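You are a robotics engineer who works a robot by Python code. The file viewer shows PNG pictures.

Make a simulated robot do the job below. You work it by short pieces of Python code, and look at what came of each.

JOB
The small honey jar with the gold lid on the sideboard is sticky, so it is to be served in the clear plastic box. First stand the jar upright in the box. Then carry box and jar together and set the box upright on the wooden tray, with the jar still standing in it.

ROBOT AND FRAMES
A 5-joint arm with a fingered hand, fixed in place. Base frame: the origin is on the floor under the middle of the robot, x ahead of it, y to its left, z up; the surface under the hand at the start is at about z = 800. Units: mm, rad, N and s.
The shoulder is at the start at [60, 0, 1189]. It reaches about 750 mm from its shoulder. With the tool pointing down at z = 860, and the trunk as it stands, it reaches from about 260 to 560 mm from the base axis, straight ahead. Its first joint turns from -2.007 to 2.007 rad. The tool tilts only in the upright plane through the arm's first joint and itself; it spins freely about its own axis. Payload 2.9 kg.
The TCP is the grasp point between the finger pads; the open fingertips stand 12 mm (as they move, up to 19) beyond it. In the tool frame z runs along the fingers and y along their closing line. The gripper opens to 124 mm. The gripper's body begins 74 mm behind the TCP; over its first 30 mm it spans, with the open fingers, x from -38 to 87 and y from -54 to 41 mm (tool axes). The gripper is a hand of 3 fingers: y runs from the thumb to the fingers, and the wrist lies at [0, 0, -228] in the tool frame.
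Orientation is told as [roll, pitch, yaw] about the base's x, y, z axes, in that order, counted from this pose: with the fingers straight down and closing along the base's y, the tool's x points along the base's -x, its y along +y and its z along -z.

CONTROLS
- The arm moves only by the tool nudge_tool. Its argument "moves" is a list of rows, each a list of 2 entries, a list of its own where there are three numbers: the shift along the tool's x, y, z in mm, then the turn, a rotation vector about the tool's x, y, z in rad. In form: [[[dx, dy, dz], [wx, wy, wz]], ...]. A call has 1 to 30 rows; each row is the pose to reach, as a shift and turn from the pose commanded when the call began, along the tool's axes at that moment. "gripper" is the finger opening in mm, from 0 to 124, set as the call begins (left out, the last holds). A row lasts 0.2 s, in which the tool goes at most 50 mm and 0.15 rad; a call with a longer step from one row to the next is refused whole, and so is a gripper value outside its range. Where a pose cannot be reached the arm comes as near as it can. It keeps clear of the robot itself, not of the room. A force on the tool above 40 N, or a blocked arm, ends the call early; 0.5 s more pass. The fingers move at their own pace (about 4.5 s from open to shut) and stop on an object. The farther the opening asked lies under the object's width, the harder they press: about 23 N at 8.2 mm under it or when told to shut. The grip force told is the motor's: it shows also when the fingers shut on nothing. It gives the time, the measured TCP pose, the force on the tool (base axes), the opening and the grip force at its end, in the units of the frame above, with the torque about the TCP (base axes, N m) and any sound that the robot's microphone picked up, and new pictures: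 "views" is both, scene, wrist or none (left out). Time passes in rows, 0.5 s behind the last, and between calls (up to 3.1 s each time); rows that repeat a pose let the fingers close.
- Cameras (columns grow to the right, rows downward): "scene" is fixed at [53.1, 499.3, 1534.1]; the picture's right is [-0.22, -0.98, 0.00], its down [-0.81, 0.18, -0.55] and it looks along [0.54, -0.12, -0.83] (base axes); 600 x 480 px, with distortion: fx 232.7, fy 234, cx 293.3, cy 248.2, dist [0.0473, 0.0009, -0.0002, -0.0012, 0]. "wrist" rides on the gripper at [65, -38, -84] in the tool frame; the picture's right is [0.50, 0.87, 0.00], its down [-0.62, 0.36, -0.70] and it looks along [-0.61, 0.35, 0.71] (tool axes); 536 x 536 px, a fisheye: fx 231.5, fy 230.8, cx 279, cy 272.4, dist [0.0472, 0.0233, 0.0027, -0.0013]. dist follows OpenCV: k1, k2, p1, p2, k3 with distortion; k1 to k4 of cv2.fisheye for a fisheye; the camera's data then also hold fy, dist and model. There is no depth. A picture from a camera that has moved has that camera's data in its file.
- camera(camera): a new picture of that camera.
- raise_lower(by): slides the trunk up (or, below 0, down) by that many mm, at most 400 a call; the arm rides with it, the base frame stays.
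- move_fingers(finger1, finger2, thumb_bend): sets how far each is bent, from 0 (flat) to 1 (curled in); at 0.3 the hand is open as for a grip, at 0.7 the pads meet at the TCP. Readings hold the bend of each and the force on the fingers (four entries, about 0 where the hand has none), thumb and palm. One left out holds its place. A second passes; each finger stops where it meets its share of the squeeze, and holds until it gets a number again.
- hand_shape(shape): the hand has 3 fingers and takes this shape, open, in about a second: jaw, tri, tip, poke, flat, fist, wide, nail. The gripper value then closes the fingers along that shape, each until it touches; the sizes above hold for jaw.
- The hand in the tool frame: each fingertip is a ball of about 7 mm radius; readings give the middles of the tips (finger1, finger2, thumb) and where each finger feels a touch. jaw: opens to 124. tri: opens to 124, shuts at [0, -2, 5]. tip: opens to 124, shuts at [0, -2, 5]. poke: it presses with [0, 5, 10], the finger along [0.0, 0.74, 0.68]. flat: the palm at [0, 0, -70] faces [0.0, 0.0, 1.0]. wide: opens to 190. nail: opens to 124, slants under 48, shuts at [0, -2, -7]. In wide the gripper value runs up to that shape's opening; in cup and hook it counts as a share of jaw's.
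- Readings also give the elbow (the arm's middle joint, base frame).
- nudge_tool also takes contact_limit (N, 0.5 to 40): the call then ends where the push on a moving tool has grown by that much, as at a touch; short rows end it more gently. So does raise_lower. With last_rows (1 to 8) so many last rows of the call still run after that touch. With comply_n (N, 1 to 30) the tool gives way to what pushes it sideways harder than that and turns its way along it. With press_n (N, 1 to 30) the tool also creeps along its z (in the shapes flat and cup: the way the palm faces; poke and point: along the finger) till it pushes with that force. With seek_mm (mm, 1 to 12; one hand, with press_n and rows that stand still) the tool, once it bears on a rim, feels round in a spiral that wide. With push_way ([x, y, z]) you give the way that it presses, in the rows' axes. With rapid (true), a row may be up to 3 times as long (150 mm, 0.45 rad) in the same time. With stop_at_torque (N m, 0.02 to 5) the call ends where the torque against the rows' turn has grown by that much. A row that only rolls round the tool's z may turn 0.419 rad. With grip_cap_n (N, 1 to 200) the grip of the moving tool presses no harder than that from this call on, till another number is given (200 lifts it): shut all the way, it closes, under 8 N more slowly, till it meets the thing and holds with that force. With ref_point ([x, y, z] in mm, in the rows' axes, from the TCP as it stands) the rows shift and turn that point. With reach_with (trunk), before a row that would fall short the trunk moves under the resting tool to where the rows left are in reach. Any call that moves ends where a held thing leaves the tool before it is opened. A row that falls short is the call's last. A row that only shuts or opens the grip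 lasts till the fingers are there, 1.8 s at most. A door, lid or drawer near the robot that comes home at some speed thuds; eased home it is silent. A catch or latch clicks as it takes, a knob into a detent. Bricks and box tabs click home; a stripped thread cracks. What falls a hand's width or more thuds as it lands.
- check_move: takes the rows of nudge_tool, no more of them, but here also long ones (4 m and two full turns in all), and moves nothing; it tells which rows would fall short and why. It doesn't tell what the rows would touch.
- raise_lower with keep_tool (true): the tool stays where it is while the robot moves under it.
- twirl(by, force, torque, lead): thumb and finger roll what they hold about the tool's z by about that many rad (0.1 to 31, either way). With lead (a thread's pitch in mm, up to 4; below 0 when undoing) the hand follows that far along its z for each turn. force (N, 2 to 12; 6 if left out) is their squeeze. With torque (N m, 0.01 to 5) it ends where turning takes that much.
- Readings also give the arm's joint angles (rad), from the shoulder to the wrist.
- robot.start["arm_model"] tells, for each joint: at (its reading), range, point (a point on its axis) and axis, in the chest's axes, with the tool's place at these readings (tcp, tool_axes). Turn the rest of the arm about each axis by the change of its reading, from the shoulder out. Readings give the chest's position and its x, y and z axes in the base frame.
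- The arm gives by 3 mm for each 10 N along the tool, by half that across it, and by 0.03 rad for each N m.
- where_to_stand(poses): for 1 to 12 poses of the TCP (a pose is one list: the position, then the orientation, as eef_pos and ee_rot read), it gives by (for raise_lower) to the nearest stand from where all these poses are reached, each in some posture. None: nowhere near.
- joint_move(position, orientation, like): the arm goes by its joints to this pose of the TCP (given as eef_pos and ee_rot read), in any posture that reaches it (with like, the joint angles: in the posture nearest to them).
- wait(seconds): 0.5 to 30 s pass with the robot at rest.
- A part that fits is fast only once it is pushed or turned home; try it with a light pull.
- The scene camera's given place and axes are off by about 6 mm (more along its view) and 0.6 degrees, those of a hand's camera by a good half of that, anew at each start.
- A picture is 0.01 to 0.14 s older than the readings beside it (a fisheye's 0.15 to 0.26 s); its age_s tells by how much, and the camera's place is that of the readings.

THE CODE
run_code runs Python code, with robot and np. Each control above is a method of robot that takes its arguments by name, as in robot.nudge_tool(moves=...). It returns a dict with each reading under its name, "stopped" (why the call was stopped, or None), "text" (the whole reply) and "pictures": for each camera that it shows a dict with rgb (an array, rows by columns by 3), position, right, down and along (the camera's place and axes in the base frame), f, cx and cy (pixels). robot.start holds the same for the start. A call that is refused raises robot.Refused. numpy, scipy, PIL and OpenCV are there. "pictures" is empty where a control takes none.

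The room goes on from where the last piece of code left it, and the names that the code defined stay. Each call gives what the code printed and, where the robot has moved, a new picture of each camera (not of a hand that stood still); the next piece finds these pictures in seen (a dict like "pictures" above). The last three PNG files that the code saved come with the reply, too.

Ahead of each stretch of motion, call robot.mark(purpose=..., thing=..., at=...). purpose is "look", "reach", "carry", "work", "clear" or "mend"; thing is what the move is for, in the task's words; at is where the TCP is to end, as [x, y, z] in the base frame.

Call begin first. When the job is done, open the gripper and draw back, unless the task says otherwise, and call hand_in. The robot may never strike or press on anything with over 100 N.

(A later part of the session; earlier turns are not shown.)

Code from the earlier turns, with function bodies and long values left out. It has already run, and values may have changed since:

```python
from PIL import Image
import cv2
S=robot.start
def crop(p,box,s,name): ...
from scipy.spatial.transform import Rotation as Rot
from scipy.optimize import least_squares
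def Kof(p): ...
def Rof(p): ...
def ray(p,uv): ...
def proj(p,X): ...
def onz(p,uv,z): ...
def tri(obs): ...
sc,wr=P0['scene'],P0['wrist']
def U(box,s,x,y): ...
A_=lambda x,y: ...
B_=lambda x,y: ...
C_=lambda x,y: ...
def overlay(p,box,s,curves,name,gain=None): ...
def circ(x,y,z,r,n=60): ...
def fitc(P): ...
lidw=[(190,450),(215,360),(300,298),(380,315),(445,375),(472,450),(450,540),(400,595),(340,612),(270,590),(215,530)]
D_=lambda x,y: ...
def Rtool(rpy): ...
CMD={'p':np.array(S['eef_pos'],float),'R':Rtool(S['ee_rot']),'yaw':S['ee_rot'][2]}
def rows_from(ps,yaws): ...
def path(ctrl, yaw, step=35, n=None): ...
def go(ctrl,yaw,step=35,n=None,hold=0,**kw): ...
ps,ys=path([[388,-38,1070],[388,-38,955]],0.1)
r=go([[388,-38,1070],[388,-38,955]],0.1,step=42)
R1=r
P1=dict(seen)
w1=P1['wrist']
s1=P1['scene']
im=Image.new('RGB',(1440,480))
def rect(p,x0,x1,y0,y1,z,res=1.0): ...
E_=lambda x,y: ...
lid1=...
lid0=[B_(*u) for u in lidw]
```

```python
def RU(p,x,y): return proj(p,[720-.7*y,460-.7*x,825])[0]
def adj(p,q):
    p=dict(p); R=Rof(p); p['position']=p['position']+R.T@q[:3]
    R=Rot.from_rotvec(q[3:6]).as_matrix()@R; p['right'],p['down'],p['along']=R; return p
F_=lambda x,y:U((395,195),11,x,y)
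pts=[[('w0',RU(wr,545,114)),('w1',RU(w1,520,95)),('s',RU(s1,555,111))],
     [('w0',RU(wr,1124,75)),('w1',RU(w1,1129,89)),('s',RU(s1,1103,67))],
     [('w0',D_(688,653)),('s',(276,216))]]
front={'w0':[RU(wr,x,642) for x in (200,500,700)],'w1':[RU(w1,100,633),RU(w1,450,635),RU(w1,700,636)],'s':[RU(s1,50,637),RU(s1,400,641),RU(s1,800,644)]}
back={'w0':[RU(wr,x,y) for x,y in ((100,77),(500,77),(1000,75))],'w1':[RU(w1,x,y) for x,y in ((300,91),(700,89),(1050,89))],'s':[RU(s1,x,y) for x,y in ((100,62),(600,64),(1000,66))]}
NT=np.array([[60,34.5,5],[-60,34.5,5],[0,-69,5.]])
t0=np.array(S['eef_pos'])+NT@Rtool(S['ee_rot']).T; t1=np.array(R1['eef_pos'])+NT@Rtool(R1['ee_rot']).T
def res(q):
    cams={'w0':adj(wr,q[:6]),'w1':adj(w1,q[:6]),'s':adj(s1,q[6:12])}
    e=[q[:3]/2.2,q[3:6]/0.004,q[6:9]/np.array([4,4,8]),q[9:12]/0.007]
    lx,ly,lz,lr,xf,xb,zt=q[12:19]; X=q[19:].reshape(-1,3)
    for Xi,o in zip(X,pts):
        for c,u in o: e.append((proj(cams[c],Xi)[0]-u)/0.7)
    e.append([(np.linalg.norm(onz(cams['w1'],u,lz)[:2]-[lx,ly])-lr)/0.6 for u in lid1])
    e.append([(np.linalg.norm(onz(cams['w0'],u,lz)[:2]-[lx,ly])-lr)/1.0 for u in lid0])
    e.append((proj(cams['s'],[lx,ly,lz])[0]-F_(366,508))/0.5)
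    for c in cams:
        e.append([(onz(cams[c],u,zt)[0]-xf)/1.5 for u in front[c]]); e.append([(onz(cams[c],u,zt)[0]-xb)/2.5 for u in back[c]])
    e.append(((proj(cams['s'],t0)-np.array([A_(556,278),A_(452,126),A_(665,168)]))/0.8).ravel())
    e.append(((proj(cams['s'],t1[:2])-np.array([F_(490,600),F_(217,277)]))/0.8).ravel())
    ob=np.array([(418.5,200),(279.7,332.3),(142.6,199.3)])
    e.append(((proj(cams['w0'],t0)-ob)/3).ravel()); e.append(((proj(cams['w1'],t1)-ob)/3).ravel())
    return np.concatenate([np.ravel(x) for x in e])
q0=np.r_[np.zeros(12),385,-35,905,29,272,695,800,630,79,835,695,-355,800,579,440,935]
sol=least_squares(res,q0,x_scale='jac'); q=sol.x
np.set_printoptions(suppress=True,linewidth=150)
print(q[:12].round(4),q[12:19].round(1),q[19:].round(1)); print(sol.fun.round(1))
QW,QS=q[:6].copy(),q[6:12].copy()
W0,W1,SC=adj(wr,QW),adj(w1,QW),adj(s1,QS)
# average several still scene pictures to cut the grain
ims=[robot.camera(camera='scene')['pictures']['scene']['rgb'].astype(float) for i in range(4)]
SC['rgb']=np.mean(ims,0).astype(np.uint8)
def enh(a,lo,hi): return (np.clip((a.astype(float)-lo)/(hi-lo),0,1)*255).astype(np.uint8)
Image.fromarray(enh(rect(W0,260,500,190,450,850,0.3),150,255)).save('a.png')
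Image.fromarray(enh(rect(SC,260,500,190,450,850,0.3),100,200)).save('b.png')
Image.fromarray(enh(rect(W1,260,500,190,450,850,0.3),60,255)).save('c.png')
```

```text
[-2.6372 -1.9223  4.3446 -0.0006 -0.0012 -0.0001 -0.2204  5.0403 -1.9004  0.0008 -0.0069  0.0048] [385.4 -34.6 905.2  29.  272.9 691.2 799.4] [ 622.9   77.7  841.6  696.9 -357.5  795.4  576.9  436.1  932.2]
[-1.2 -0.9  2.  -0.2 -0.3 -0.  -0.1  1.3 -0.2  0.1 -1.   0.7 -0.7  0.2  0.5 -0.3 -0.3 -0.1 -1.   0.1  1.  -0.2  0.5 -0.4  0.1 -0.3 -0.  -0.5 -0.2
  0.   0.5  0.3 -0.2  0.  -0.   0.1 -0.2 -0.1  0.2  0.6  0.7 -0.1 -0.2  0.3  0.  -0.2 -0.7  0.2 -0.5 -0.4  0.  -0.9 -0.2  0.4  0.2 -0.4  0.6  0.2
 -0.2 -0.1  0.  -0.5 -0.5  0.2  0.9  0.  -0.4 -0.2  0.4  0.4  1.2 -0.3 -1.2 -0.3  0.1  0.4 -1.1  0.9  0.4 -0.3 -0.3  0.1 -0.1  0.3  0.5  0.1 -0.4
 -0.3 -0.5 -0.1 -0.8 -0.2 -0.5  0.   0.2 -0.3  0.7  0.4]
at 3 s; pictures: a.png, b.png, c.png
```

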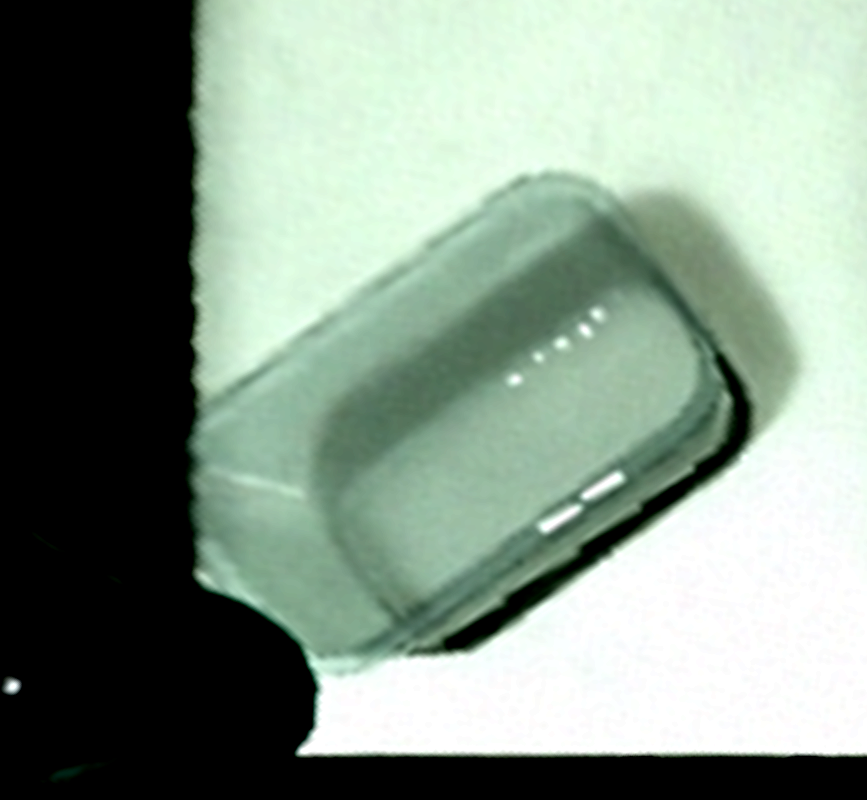

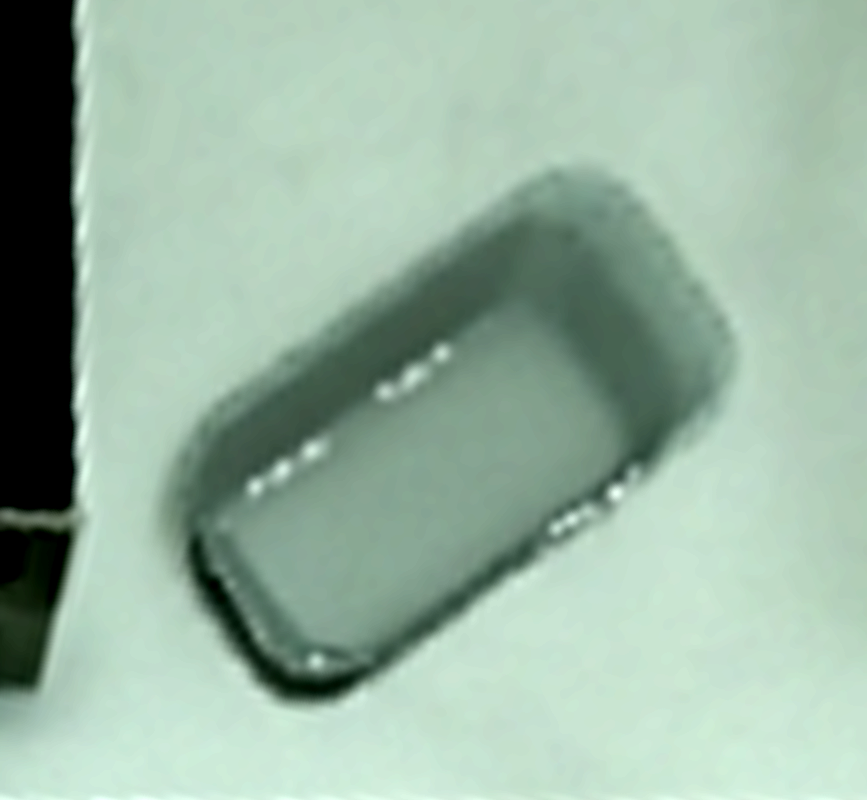

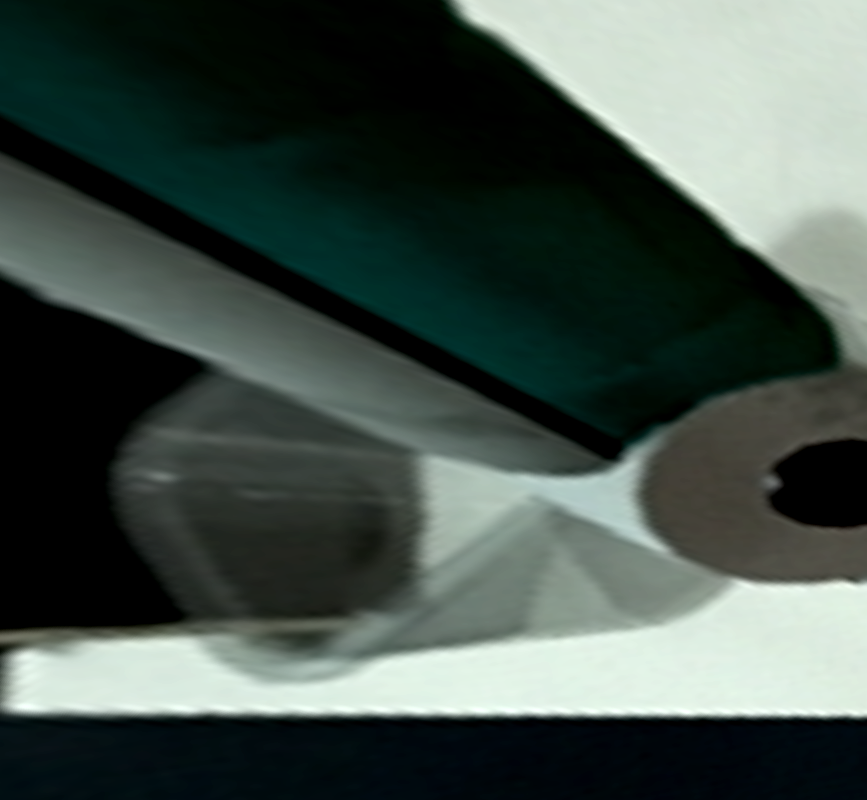

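```python
def RU2(p,x,y): return proj(p,[500-.3*y,450-.3*x,850])[0]
rimobs=[(W0,[RU2(W0,*u) for u in [(205,412),(300,338),(400,265),(500,190),(550,171),(600,187),(640,235),(700,325),(345,675),(315,665),(205,578)]]),
 (SC,[RU2(SC,*u) for u in [(172,470),(210,405),(300,343),(400,270),(520,182),(575,165),(620,182),(680,255),(733,330),(737,370),(715,410),(310,672)]]),
 (W1,[RU2(W1,*u) for u in [(113,480),(130,425),(200,378),(150,560),(200,635),(250,674),(300,682),(350,673)]])]
def sd_rr(P,c,a,L,Wd,rc):
    d=np.array(P)[...,:2]-c; v=d@np.array([np.cos(a),np.sin(a)]); u=d@np.array([np.sin(a),-np.cos(a)])
    qx=np.abs(u)-(L/2-rc); qy=np.abs(v)-(Wd/2-rc)
    return np.hypot(np.maximum(qx,0),np.maximum(qy,0))+np.minimum(np.maximum(qx,qy),0)-rc
def rr(cx,cy,z,a,L,Wd,rc,n=12):
    P=[]
    for k,(sx,sy) in enumerate([(1,1),(-1,1),(-1,-1),(1,-1)]):
        for t in np.linspace(k*np.pi/2,(k+1)*np.pi/2,n): P.append([sx*(L/2-rc)+rc*np.cos(t),sy*(Wd/2-rc)+rc*np.sin(t)])
    P=np.array(P+P[:1]); s=np.r_[0,np.cumsum(np.linalg.norm(np.diff(P,axis=0),axis=1))]; ss=np.arange(0,s[-1],3)
    u=np.interp(ss,s,P[:,0]); v=np.interp(ss,s,P[:,1])
    return np.c_[cx+u*np.sin(a)+v*np.cos(a),cy-u*np.cos(a)+v*np.sin(a),np.full(len(u),z)]
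def resb(b): return np.concatenate([sd_rr([onz(p,u,b[2]) for u in us],b[:2],*b[3:]) for p,us in rimobs])
sb=least_squares(resb,[375,318,857,0.63,165,90,20]); BX=sb.x; print(BX.round(2),sb.fun.round(1))
cv=[(rr(*BX),'red'),(rr(BX[0],BX[1],802,BX[3],BX[4]-14,BX[5]-14,BX[6]-5),'blue')]
overlay(W0,(295,150,425,270),7,cv,'a.png',(120,255))
J=(385.4,-34.6)
cv=[(circ(*J,905,29),'red'),(circ(*J,892,29),'yellow'),(circ(*J,876,35),'lime'),(circ(*J,812,35),'blue')]
overlay(W0,(110,75,210,165),8,cv,'t1.png'); overlay(W1,(225,120,355,250),6,cv,'t2.png')
im=Image.new('RGB',(1580,780)); im.paste(Image.open('t1.png'),(0,0)); im.paste(Image.open('t2.png'),(800,0)); im.save('b.png')
overlay(SC,(395,220,455,280),14,cv,'c.png')
Image.open('a.png').copy().save('a.png')
```

```text
[370.85 315.15 856.52   0.63 164.05  90.85  25.3 ] [-2.5 -1.3 -1.3 -0.8 -0.3 -0.5 -0.6 -1.8 -0.1 -4.1 -0.5  1.4  1.2  0.3  0.3  0.5  0.8  0.5  0.7  1.2  0.7 -1.3  1.5  0.7  1.9  0.1 -0.2  0.9 -0.9
 -0.3  3.7]
at 3 s; pictures: b.png, c.png, a.png
```

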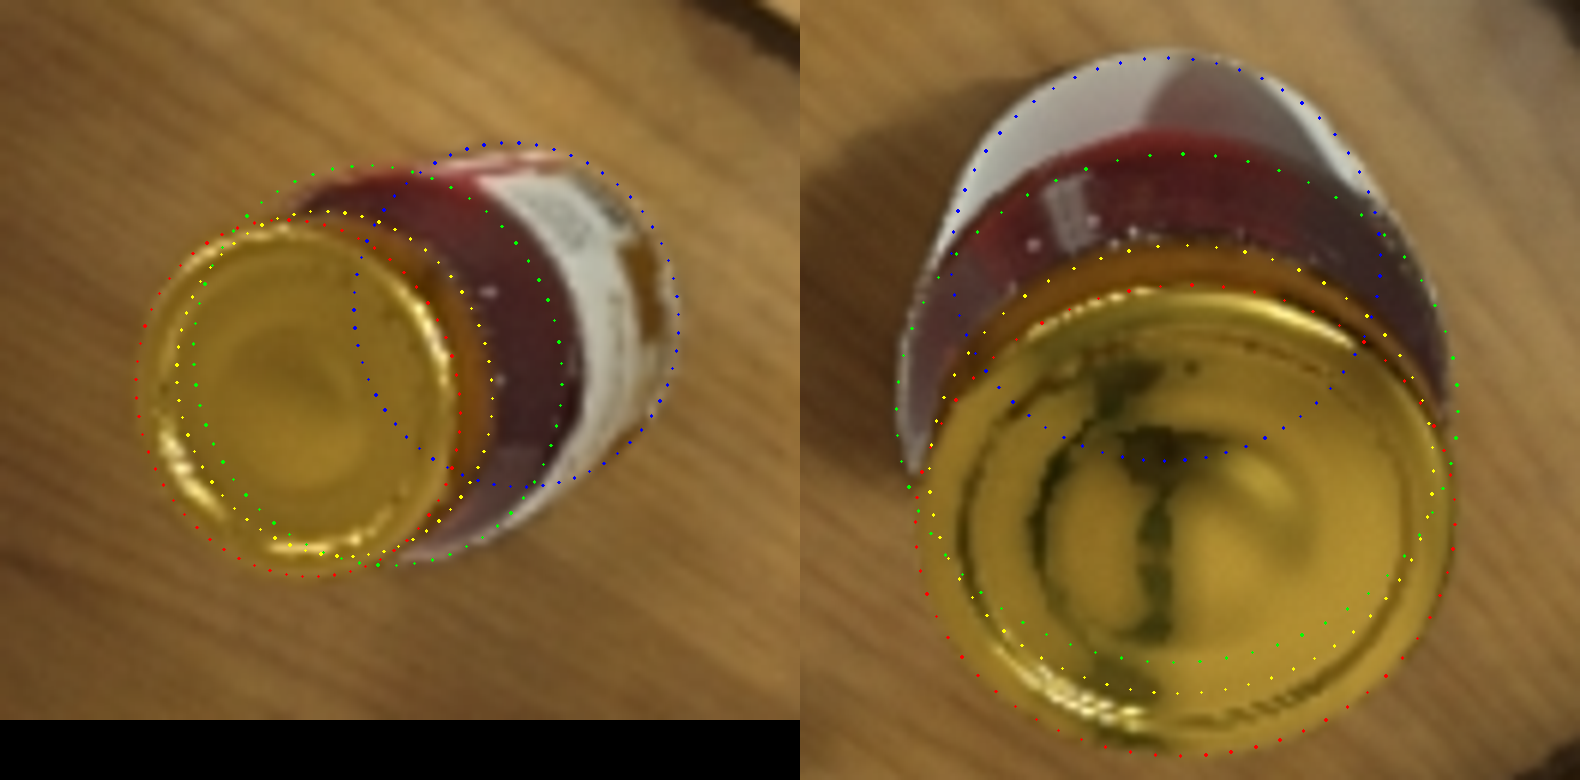

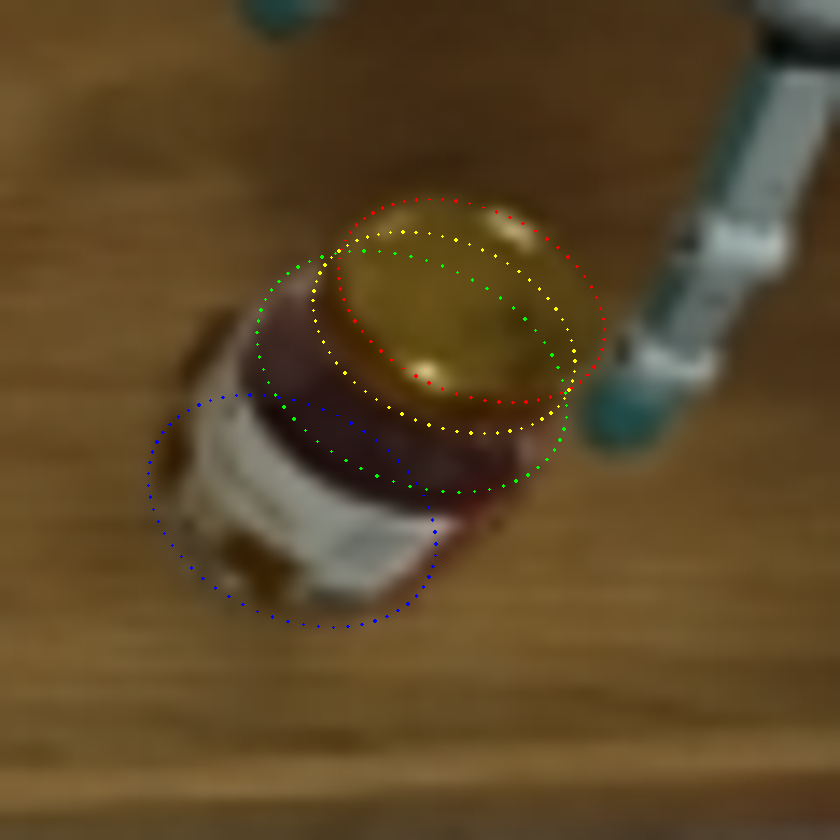

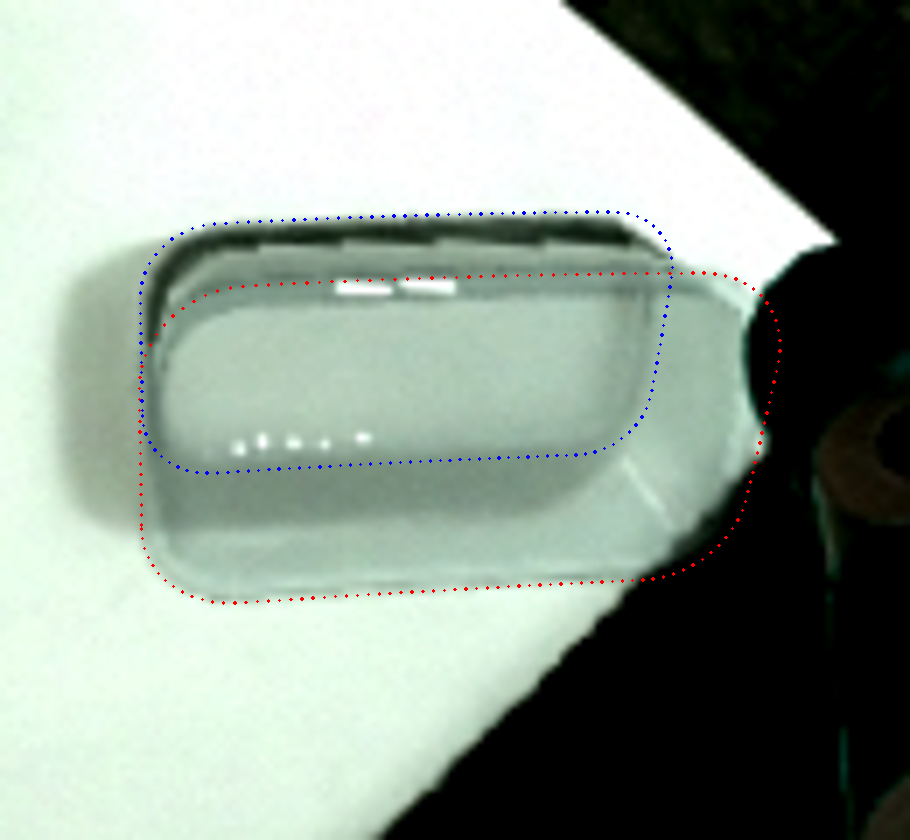

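```python
robot.mark(purpose='reach',thing='honey jar',at=[385,-34,909])
r=go([[384.5,-34,935],[384.5,-34,908.5]],0.1,n=6,gripper=76)
R2=r
```

```text
time: 4.7
eef_pos: [383.7, -34.8, 909.3]
ee_rot: [-0.001, -0.001, 0.102]
wrist_force: [1.2, -0.5, -0.2]
ft_torque: [-0.01, 0.02, 0.03]
grip_width: 75.0
gripper_force: 0.0
shape: jaw
bend: [0.46, 0.46, 0.46]
finger forces: [0.0, 0.0, 0.0, 0.1, 0.0, 0.0]
fingertips: [[38.4, 21.8, 5.0], [-38.3, 22.2, 5.4], [-0.4, -44.6, 5.3]]
joint angles: [0.106, 0.873, 0.0, 2.058, 0.0, 0.209, -1.778]
elbow: [304.3, -24.9, 1352.8]
joints allow a turn about the tool's z of: [4.712, -1.222]
trunk travel left (down, up): [-730.0, 260.0]
chest position: [0.5, 1.6, 1189.4]
chest axes: [[1.0, 0.0, -0.0008], [0.0, 1.0, -0.0009], [0.0008, 0.0009, 1.0]]
at 5 s; pictures: scene, wrist
```

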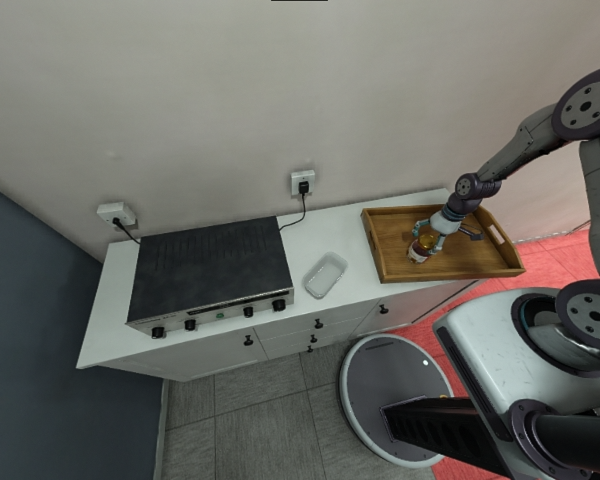

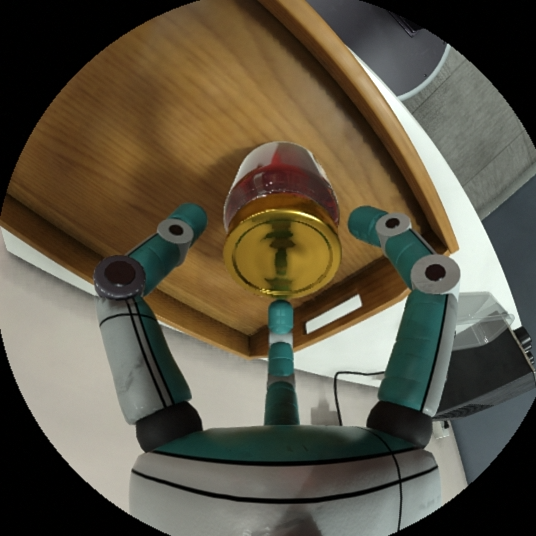

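```python
W2=adj(seen['wrist'],QW)
print(W2['position'])
def tipsb(r): return np.array(r['eef_pos'])+np.array(r['fingertips'])@Rtool(r['ee_rot']).T
overlay(W2,(160,130,400,340),5,cv+[(tipsb(R2),'magenta')],'a.png')
overlay(W2,(440,270,536,366),9,[(rr(*BX),'red'),(rr(BX[0],BX[1],802,BX[3],BX[4]-16,BX[5]-16,BX[6]-5),'blue')],'b.png')
```

```text
[327.00287898 -77.65857152 989.75539482]
at 5 s; pictures: a.png, b.png
```

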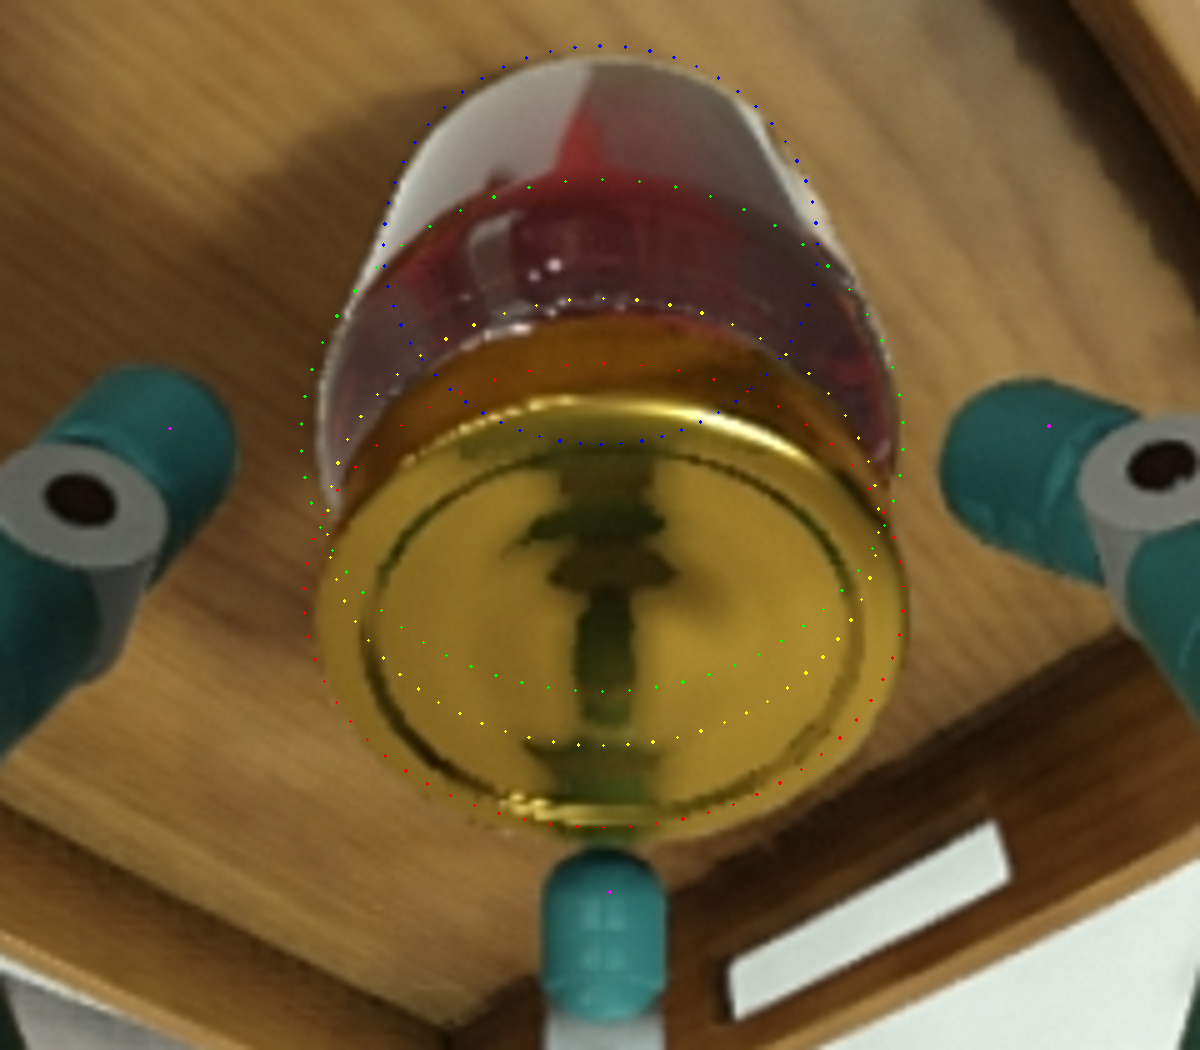

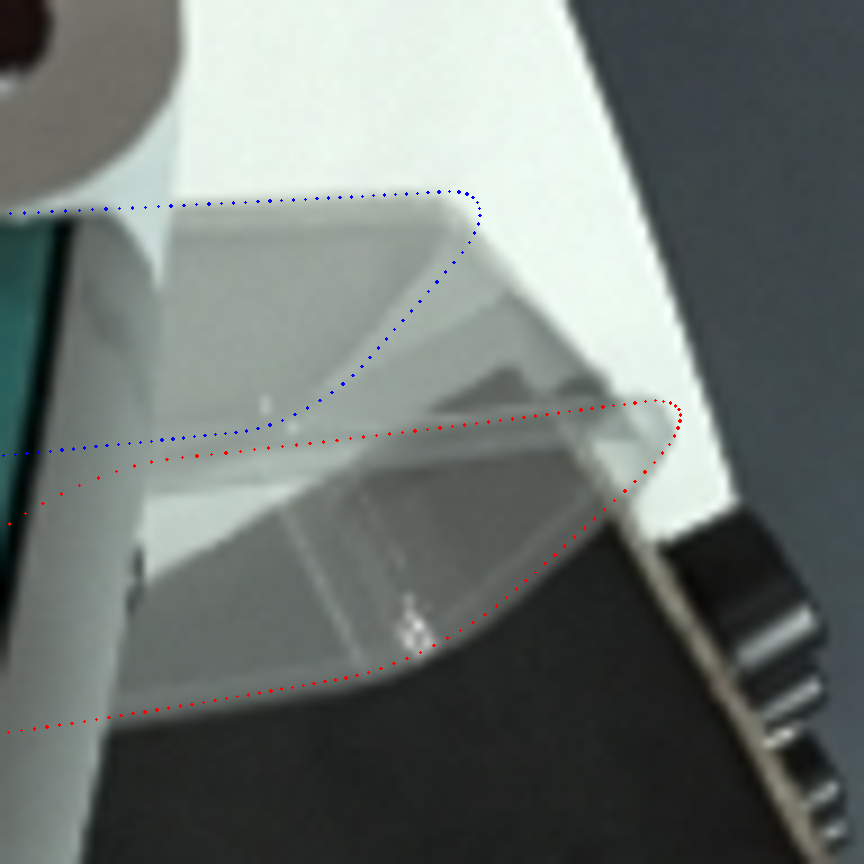

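```python
robot.mark(purpose='reach',thing='honey jar',at=[385.5,-33,902])
r=go([[385.7,-32.8,901.5]],0.1,n=1,hold=6,gripper=45)
R3=r
```

```text
time: 6.2
eef_pos: [385.1, -33.3, 903.9]
ee_rot: [0.001, -0.001, 0.102]
wrist_force: [1.5, -1.6, 0.0]
mean force: [0.66, -0.72, 0.21]
ft_torque: [-0.05, 0.03, 0.0]
grip_width: 54.7
gripper_force: 23.0
shape: jaw
bend: [0.53, 0.55, 0.52]
finger forces: [20.0, 18.3, 0.0, 0.1, 19.8, 0.0]
fingertips: [[28.9, 17.1, 3.2], [-26.7, 15.0, 3.9], [0.3, -32.8, 4.5]]
touch: [[25.2, 14.8, 4.0], [-23.0, 13.8, 3.5], [1.9, -31.0, 4.3]]
joint angles: [0.103, 0.895, 0.0, 2.051, 0.0, 0.194, -1.775]
elbow: [306.6, -24.7, 1345.9]
joints allow a turn about the tool's z of: [4.712, -1.222]
trunk travel left (down, up): [-730.0, 260.0]
chest position: [0.8, 1.3, 1189.4]
chest axes: [[1.0, 0.0, -0.001], [0.0, 1.0, -0.0007], [0.001, 0.0007, 1.0]]
at 6 s; pictures: scene, wrist
```

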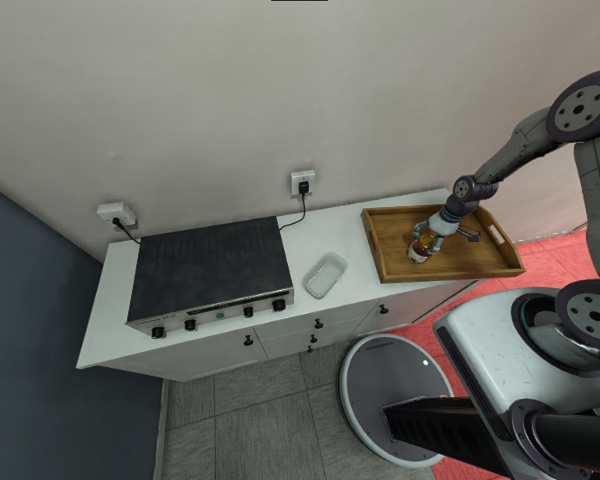

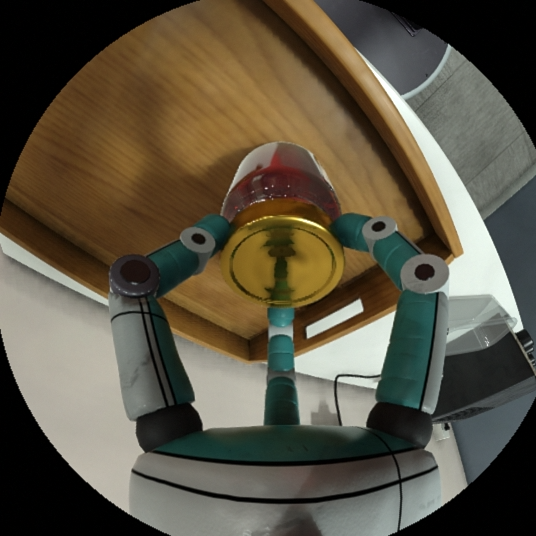

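```python
W3=adj(seen['wrist'],QW)
ctrl=[[385.7,-32.8,1060],[385,-20,1030],[371,315,1040],[371,315,968]]
ps,_=path(ctrl,0.1,step=40); print(ps.round())
assert all(p[2]>995 for p in ps if 50<p[1]<200)
robot.mark(purpose='carry',thing='honey jar',at=[371,315,897])
r=go(ctrl,0.1,step=40); R4=r
W4=adj(seen['wrist'],QW); S4=adj(seen['scene'],QS)
bcv=lambda:[(rr(*BX),'red'),(rr(BX[0],BX[1],802,BX[3],BX[4]-18,BX[5]-18,BX[6]-6),'blue')]
overlay(W4,(130,90,430,330),4,bcv(),'a.png')
crop(S4,(280,200,400,310),8,'b.png')
```

```text
[[ 386.  -33.  906.]
 [ 386.  -33.  917.]
 [ 386.  -32.  935.]
 [ 386.  -30.  959.]
 [ 385.  -23.  987.]
 [ 384.   -2. 1011.]
 [ 383.   31. 1023.]
 [ 381.   67. 1028.]
 [ 380.  105. 1028.]
 [ 378.  143. 1026.]
 [ 377.  180. 1023.]
 [ 375.  215. 1018.]
 [ 374.  246. 1011.]
 [ 373.  274. 1003.]
 [ 372.  295.  994.]
 [ 371.  309.  982.]
 [ 371.  315.  972.]
 [ 371.  315.  968.]]
time: 10.3
eef_pos: [371.3, 316.8, 969.2]
ee_rot: [-0.001, 0.0, 0.102]
wrist_force: [-0.3, -0.5, -5.2]
ft_torque: [0.02, -0.02, -0.02]
grip_width: 54.2
gripper_force: 23.1
shape: jaw
bend: [0.53, 0.55, 0.52]
finger forces: [20.3, 18.2, 0.1, 0.1, 19.3, 0.0]
fingertips: [[28.9, 17.1, 3.2], [-26.7, 15.0, 3.9], [0.3, -32.8, 4.5]]
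touch: [[25.9, 14.9, 4.6], [-23.1, 14.2, 4.3], [1.1, -29.7, 3.9]]
joint angles: [-0.791, 0.942, 0.0, 1.41, 0.0, 0.789, -0.881]
elbow: [242.2, 181.4, 1336.8]
joints allow a turn about the tool's z of: [3.84, -2.094]
trunk travel left (down, up): [-730.0, 260.0]
chest position: [1.9, 3.2, 1188.3]
chest axes: [[1.0, 0.0, -0.001], [0.0, 1.0, -0.0029], [0.001, 0.0029, 1.0]]
at 10 s; pictures: scene, wrist, a.png, b.png
```

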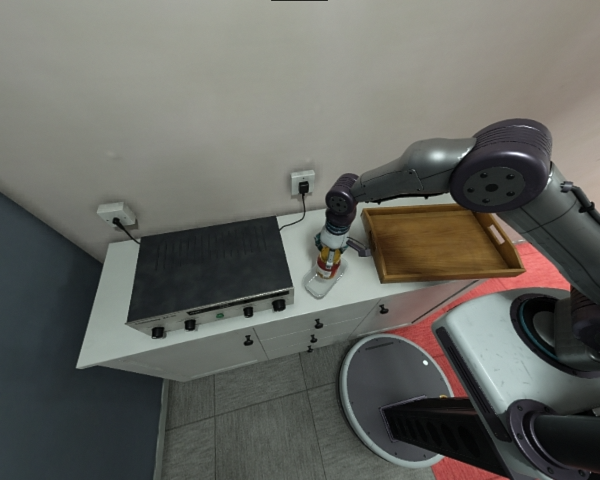

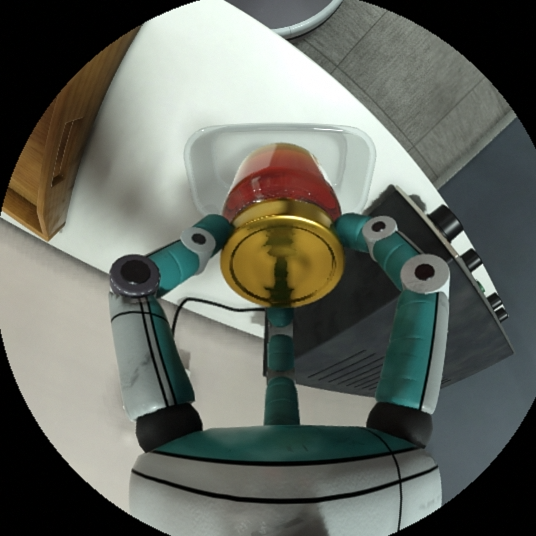

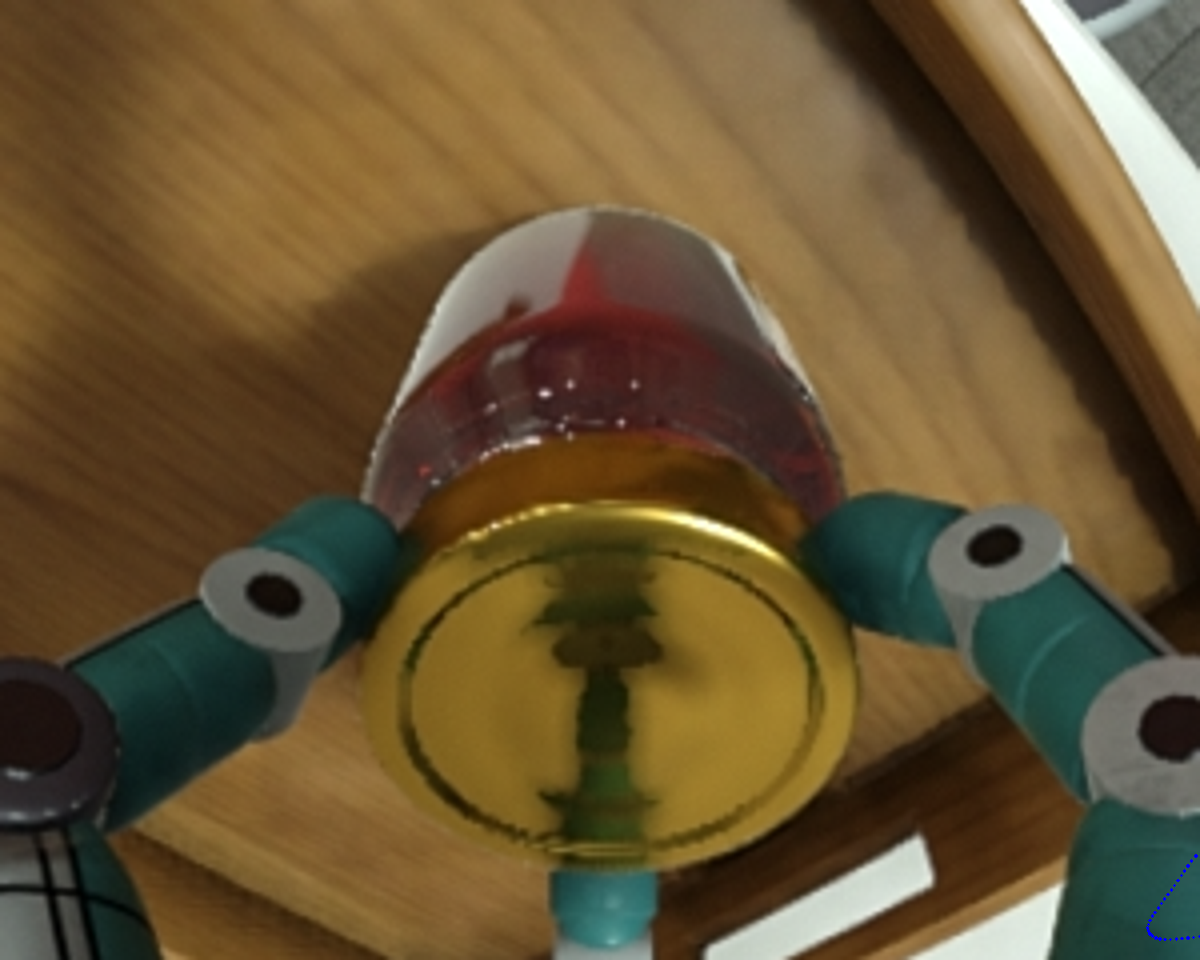

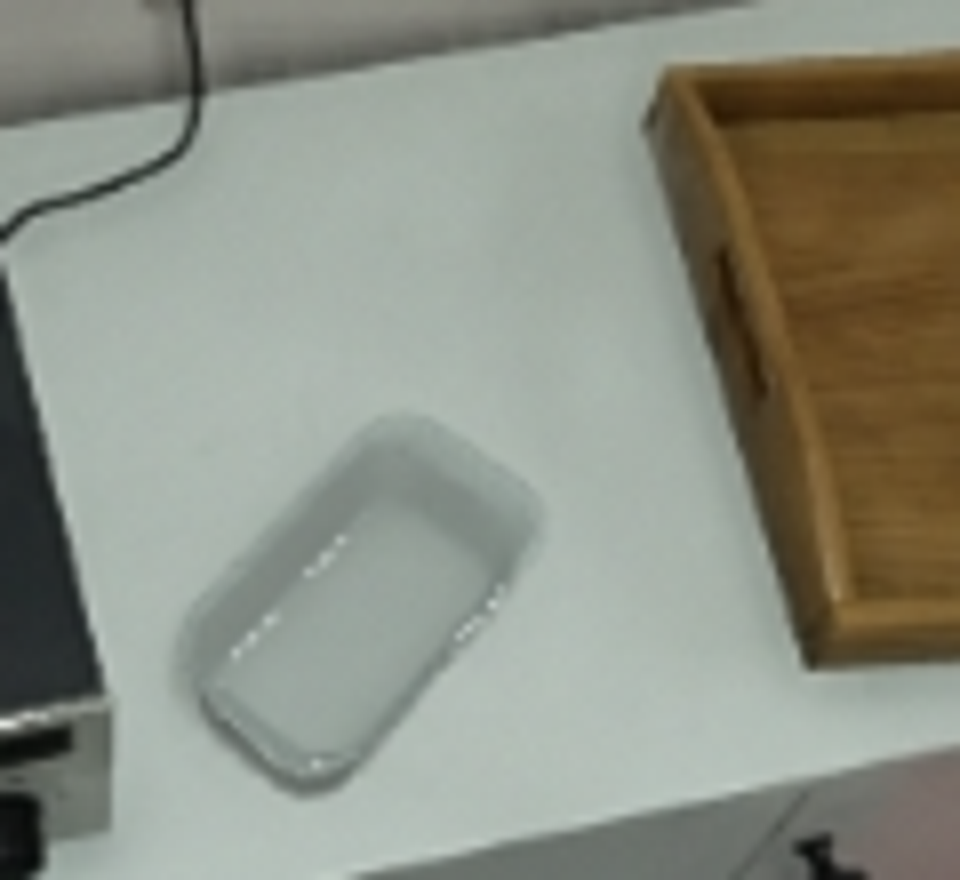

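```python
W4=adj(seen['wrist'],QW); S4=adj(seen['scene'],QS)
print(W3['position'],W4['position'])
overlay(W4,(165,100,395,250),6,bcv(),'a.png',(100,255))
crop(S4,(290,220,380,310),10,'b.png')
def rectb(p,c,a,z,hw=110,hh=80,res=0.2):
    u=np.arange(-hw,hw,res); v=np.arange(hh,-hh,-res); V,Uu=np.meshgrid(v,u,indexing='ij')
    X=c[0]+Uu*np.sin(a)+V*np.cos(a); Y=c[1]-Uu*np.cos(a)+V*np.sin(a)
    uv=proj(p,np.c_[X.ravel(),Y.ravel(),np.full(X.size,z)]).reshape(*X.shape,2).astype(np.float32)
    return cv2.remap(p['rgb'],uv[...,0],uv[...,1],cv2.INTER_CUBIC)
Image.fromarray(enh(rectb(W4,BX[:2],BX[3],858),120,255)).save('c.png')
```

```text
[327.70213584 -77.4697056  983.65751907] [ 312.89891338  271.81580668 1049.5592258 ]
at 10 s; pictures: a.png, b.png, c.png
```

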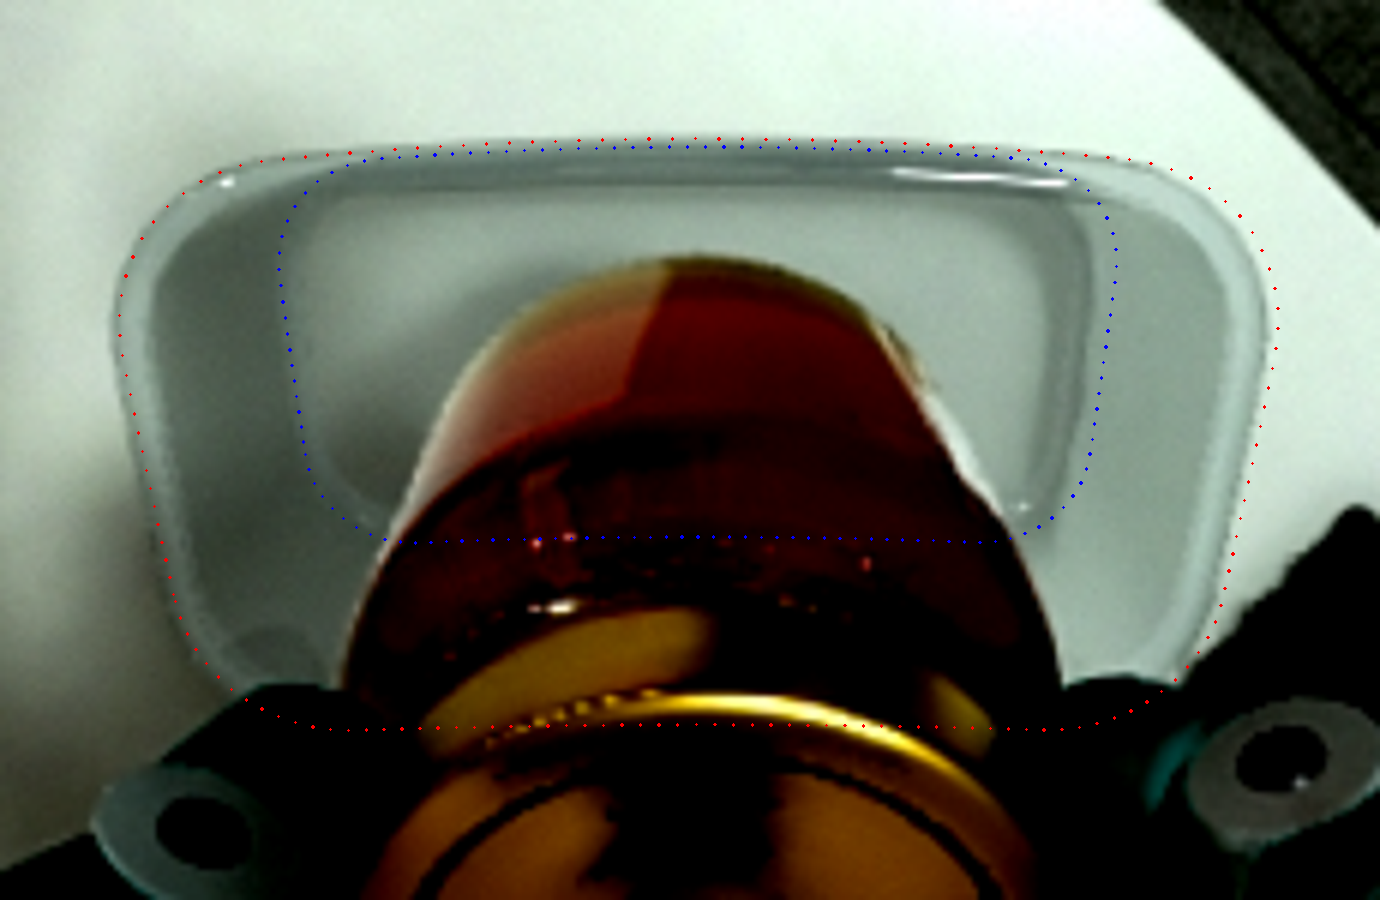

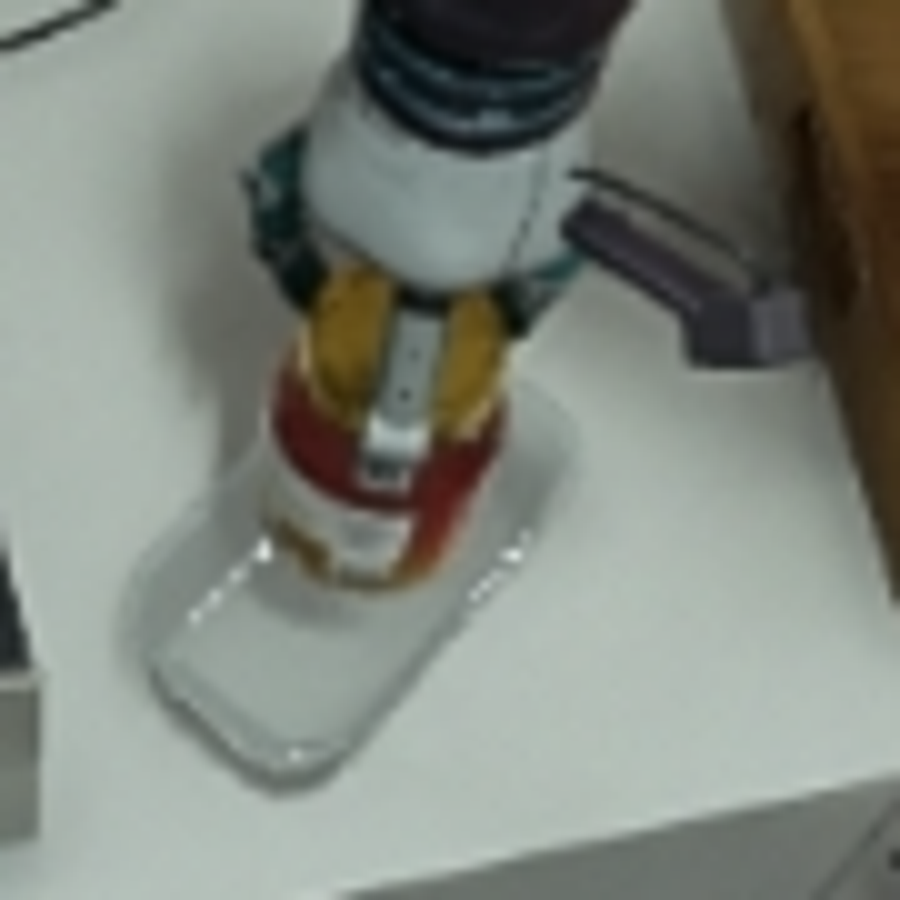

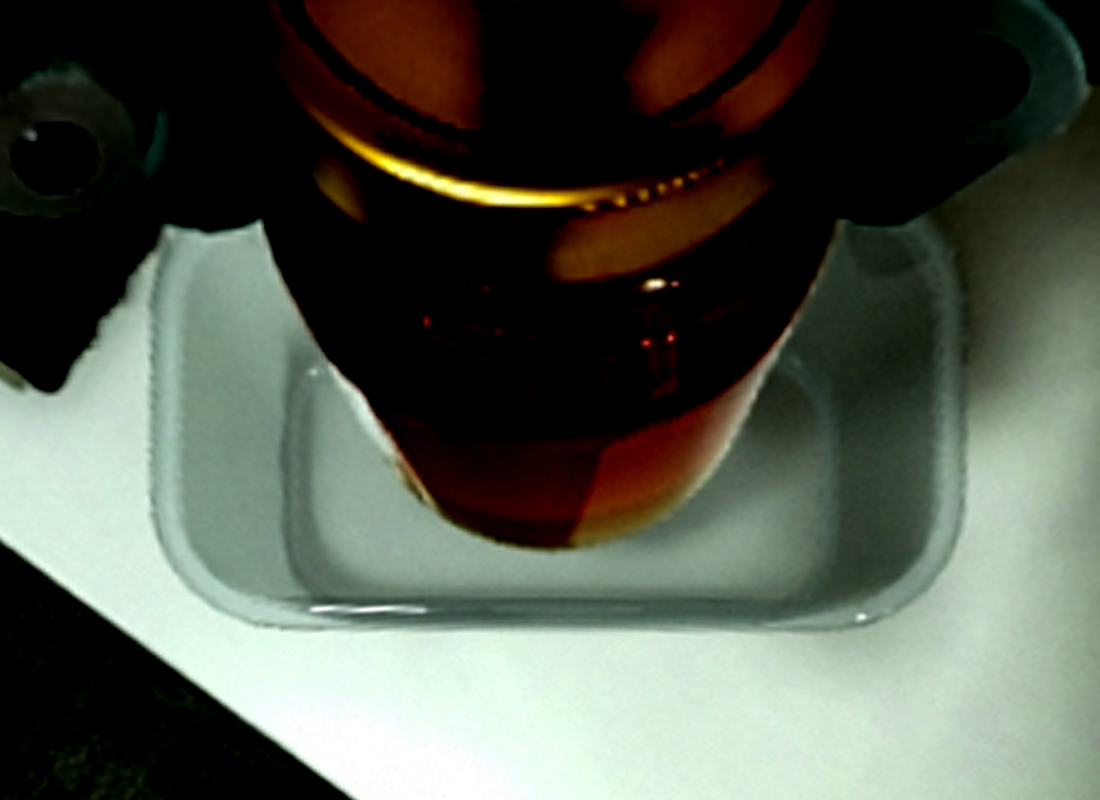

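```python
robot.mark(purpose='carry',thing='honey jar',at=[372,314,896])
r=go([[372.2,313.4,950],[372.2,313.4,905]],0.1,n=7)
if r['stopped'] is None and r['wrist_force'][2]<-2.5:
    r=go([[372.2,313.4,889]],0.1,n=8,contact_limit=3.5)
R5=r
```

```text
time: 12.2
eef_pos: [372.8, 313.9, 906.7]
ee_rot: [-0.001, -0.001, 0.102]
wrist_force: [0.2, 1.1, -2.3]
ft_torque: [0.01, -0.05, -0.01]
grip_width: 54.2
gripper_force: 23.4
shape: jaw
bend: [0.53, 0.55, 0.52]
finger forces: [20.3, 18.5, 0.0, 0.0, 19.3, 0.1]
fingertips: [[28.9, 17.1, 3.2], [-26.7, 15.0, 3.9], [0.3, -32.8, 4.5]]
touch: [[26.0, 14.5, 3.5], [-24.5, 14.3, 3.9], [1.4, -30.1, 3.8]]
joint angles: [-0.785, 1.091, 0.0, 1.396, 0.0, 0.651, -0.887]
elbow: [256.5, 196.2, 1295.6]
joints allow a turn about the tool's z of: [3.84, -2.094]
trunk travel left (down, up): [-730.0, 260.0]
chest position: [1.8, 3.0, 1188.4]
chest axes: [[1.0, 0.0, -0.0009], [0.0, 1.0, -0.0027], [0.0009, 0.0027, 1.0]]
at 12 s; pictures: scene, wrist
```

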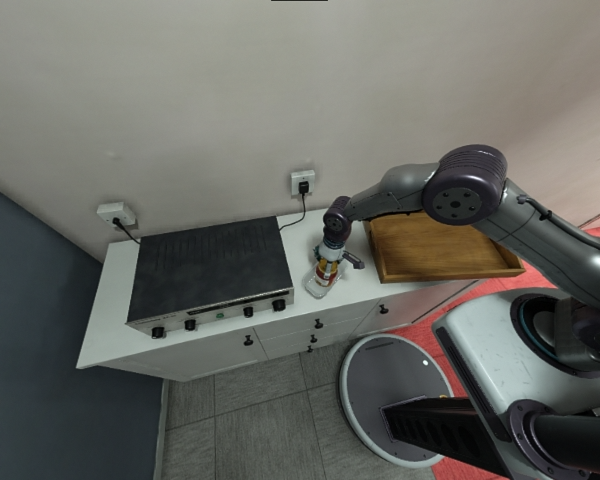

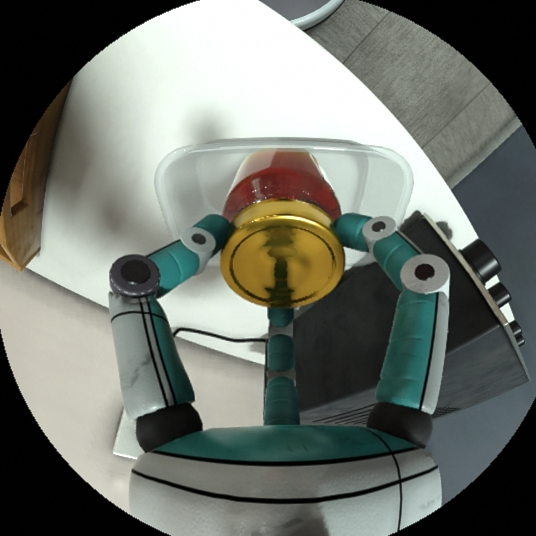

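```python
W5=adj(seen['wrist'],QW); S5=adj(seen['scene'],QS)
c=robot.camera(camera='wrist'); print(c['text'])
print(W5['position'])
overlay(W5,(140,110,430,290),5,bcv(),'a.png',(100,255))
crop(S5,(290,220,380,310),10,'b.png')
Image.fromarray(enh(rectb(W5,BX[:2],BX[3],858),120,255)).save('c.png')
```

```text
taken
[314.4139538  269.73299087 986.5647313 ]
at 12 s; pictures: a.png, b.png, c.png
```

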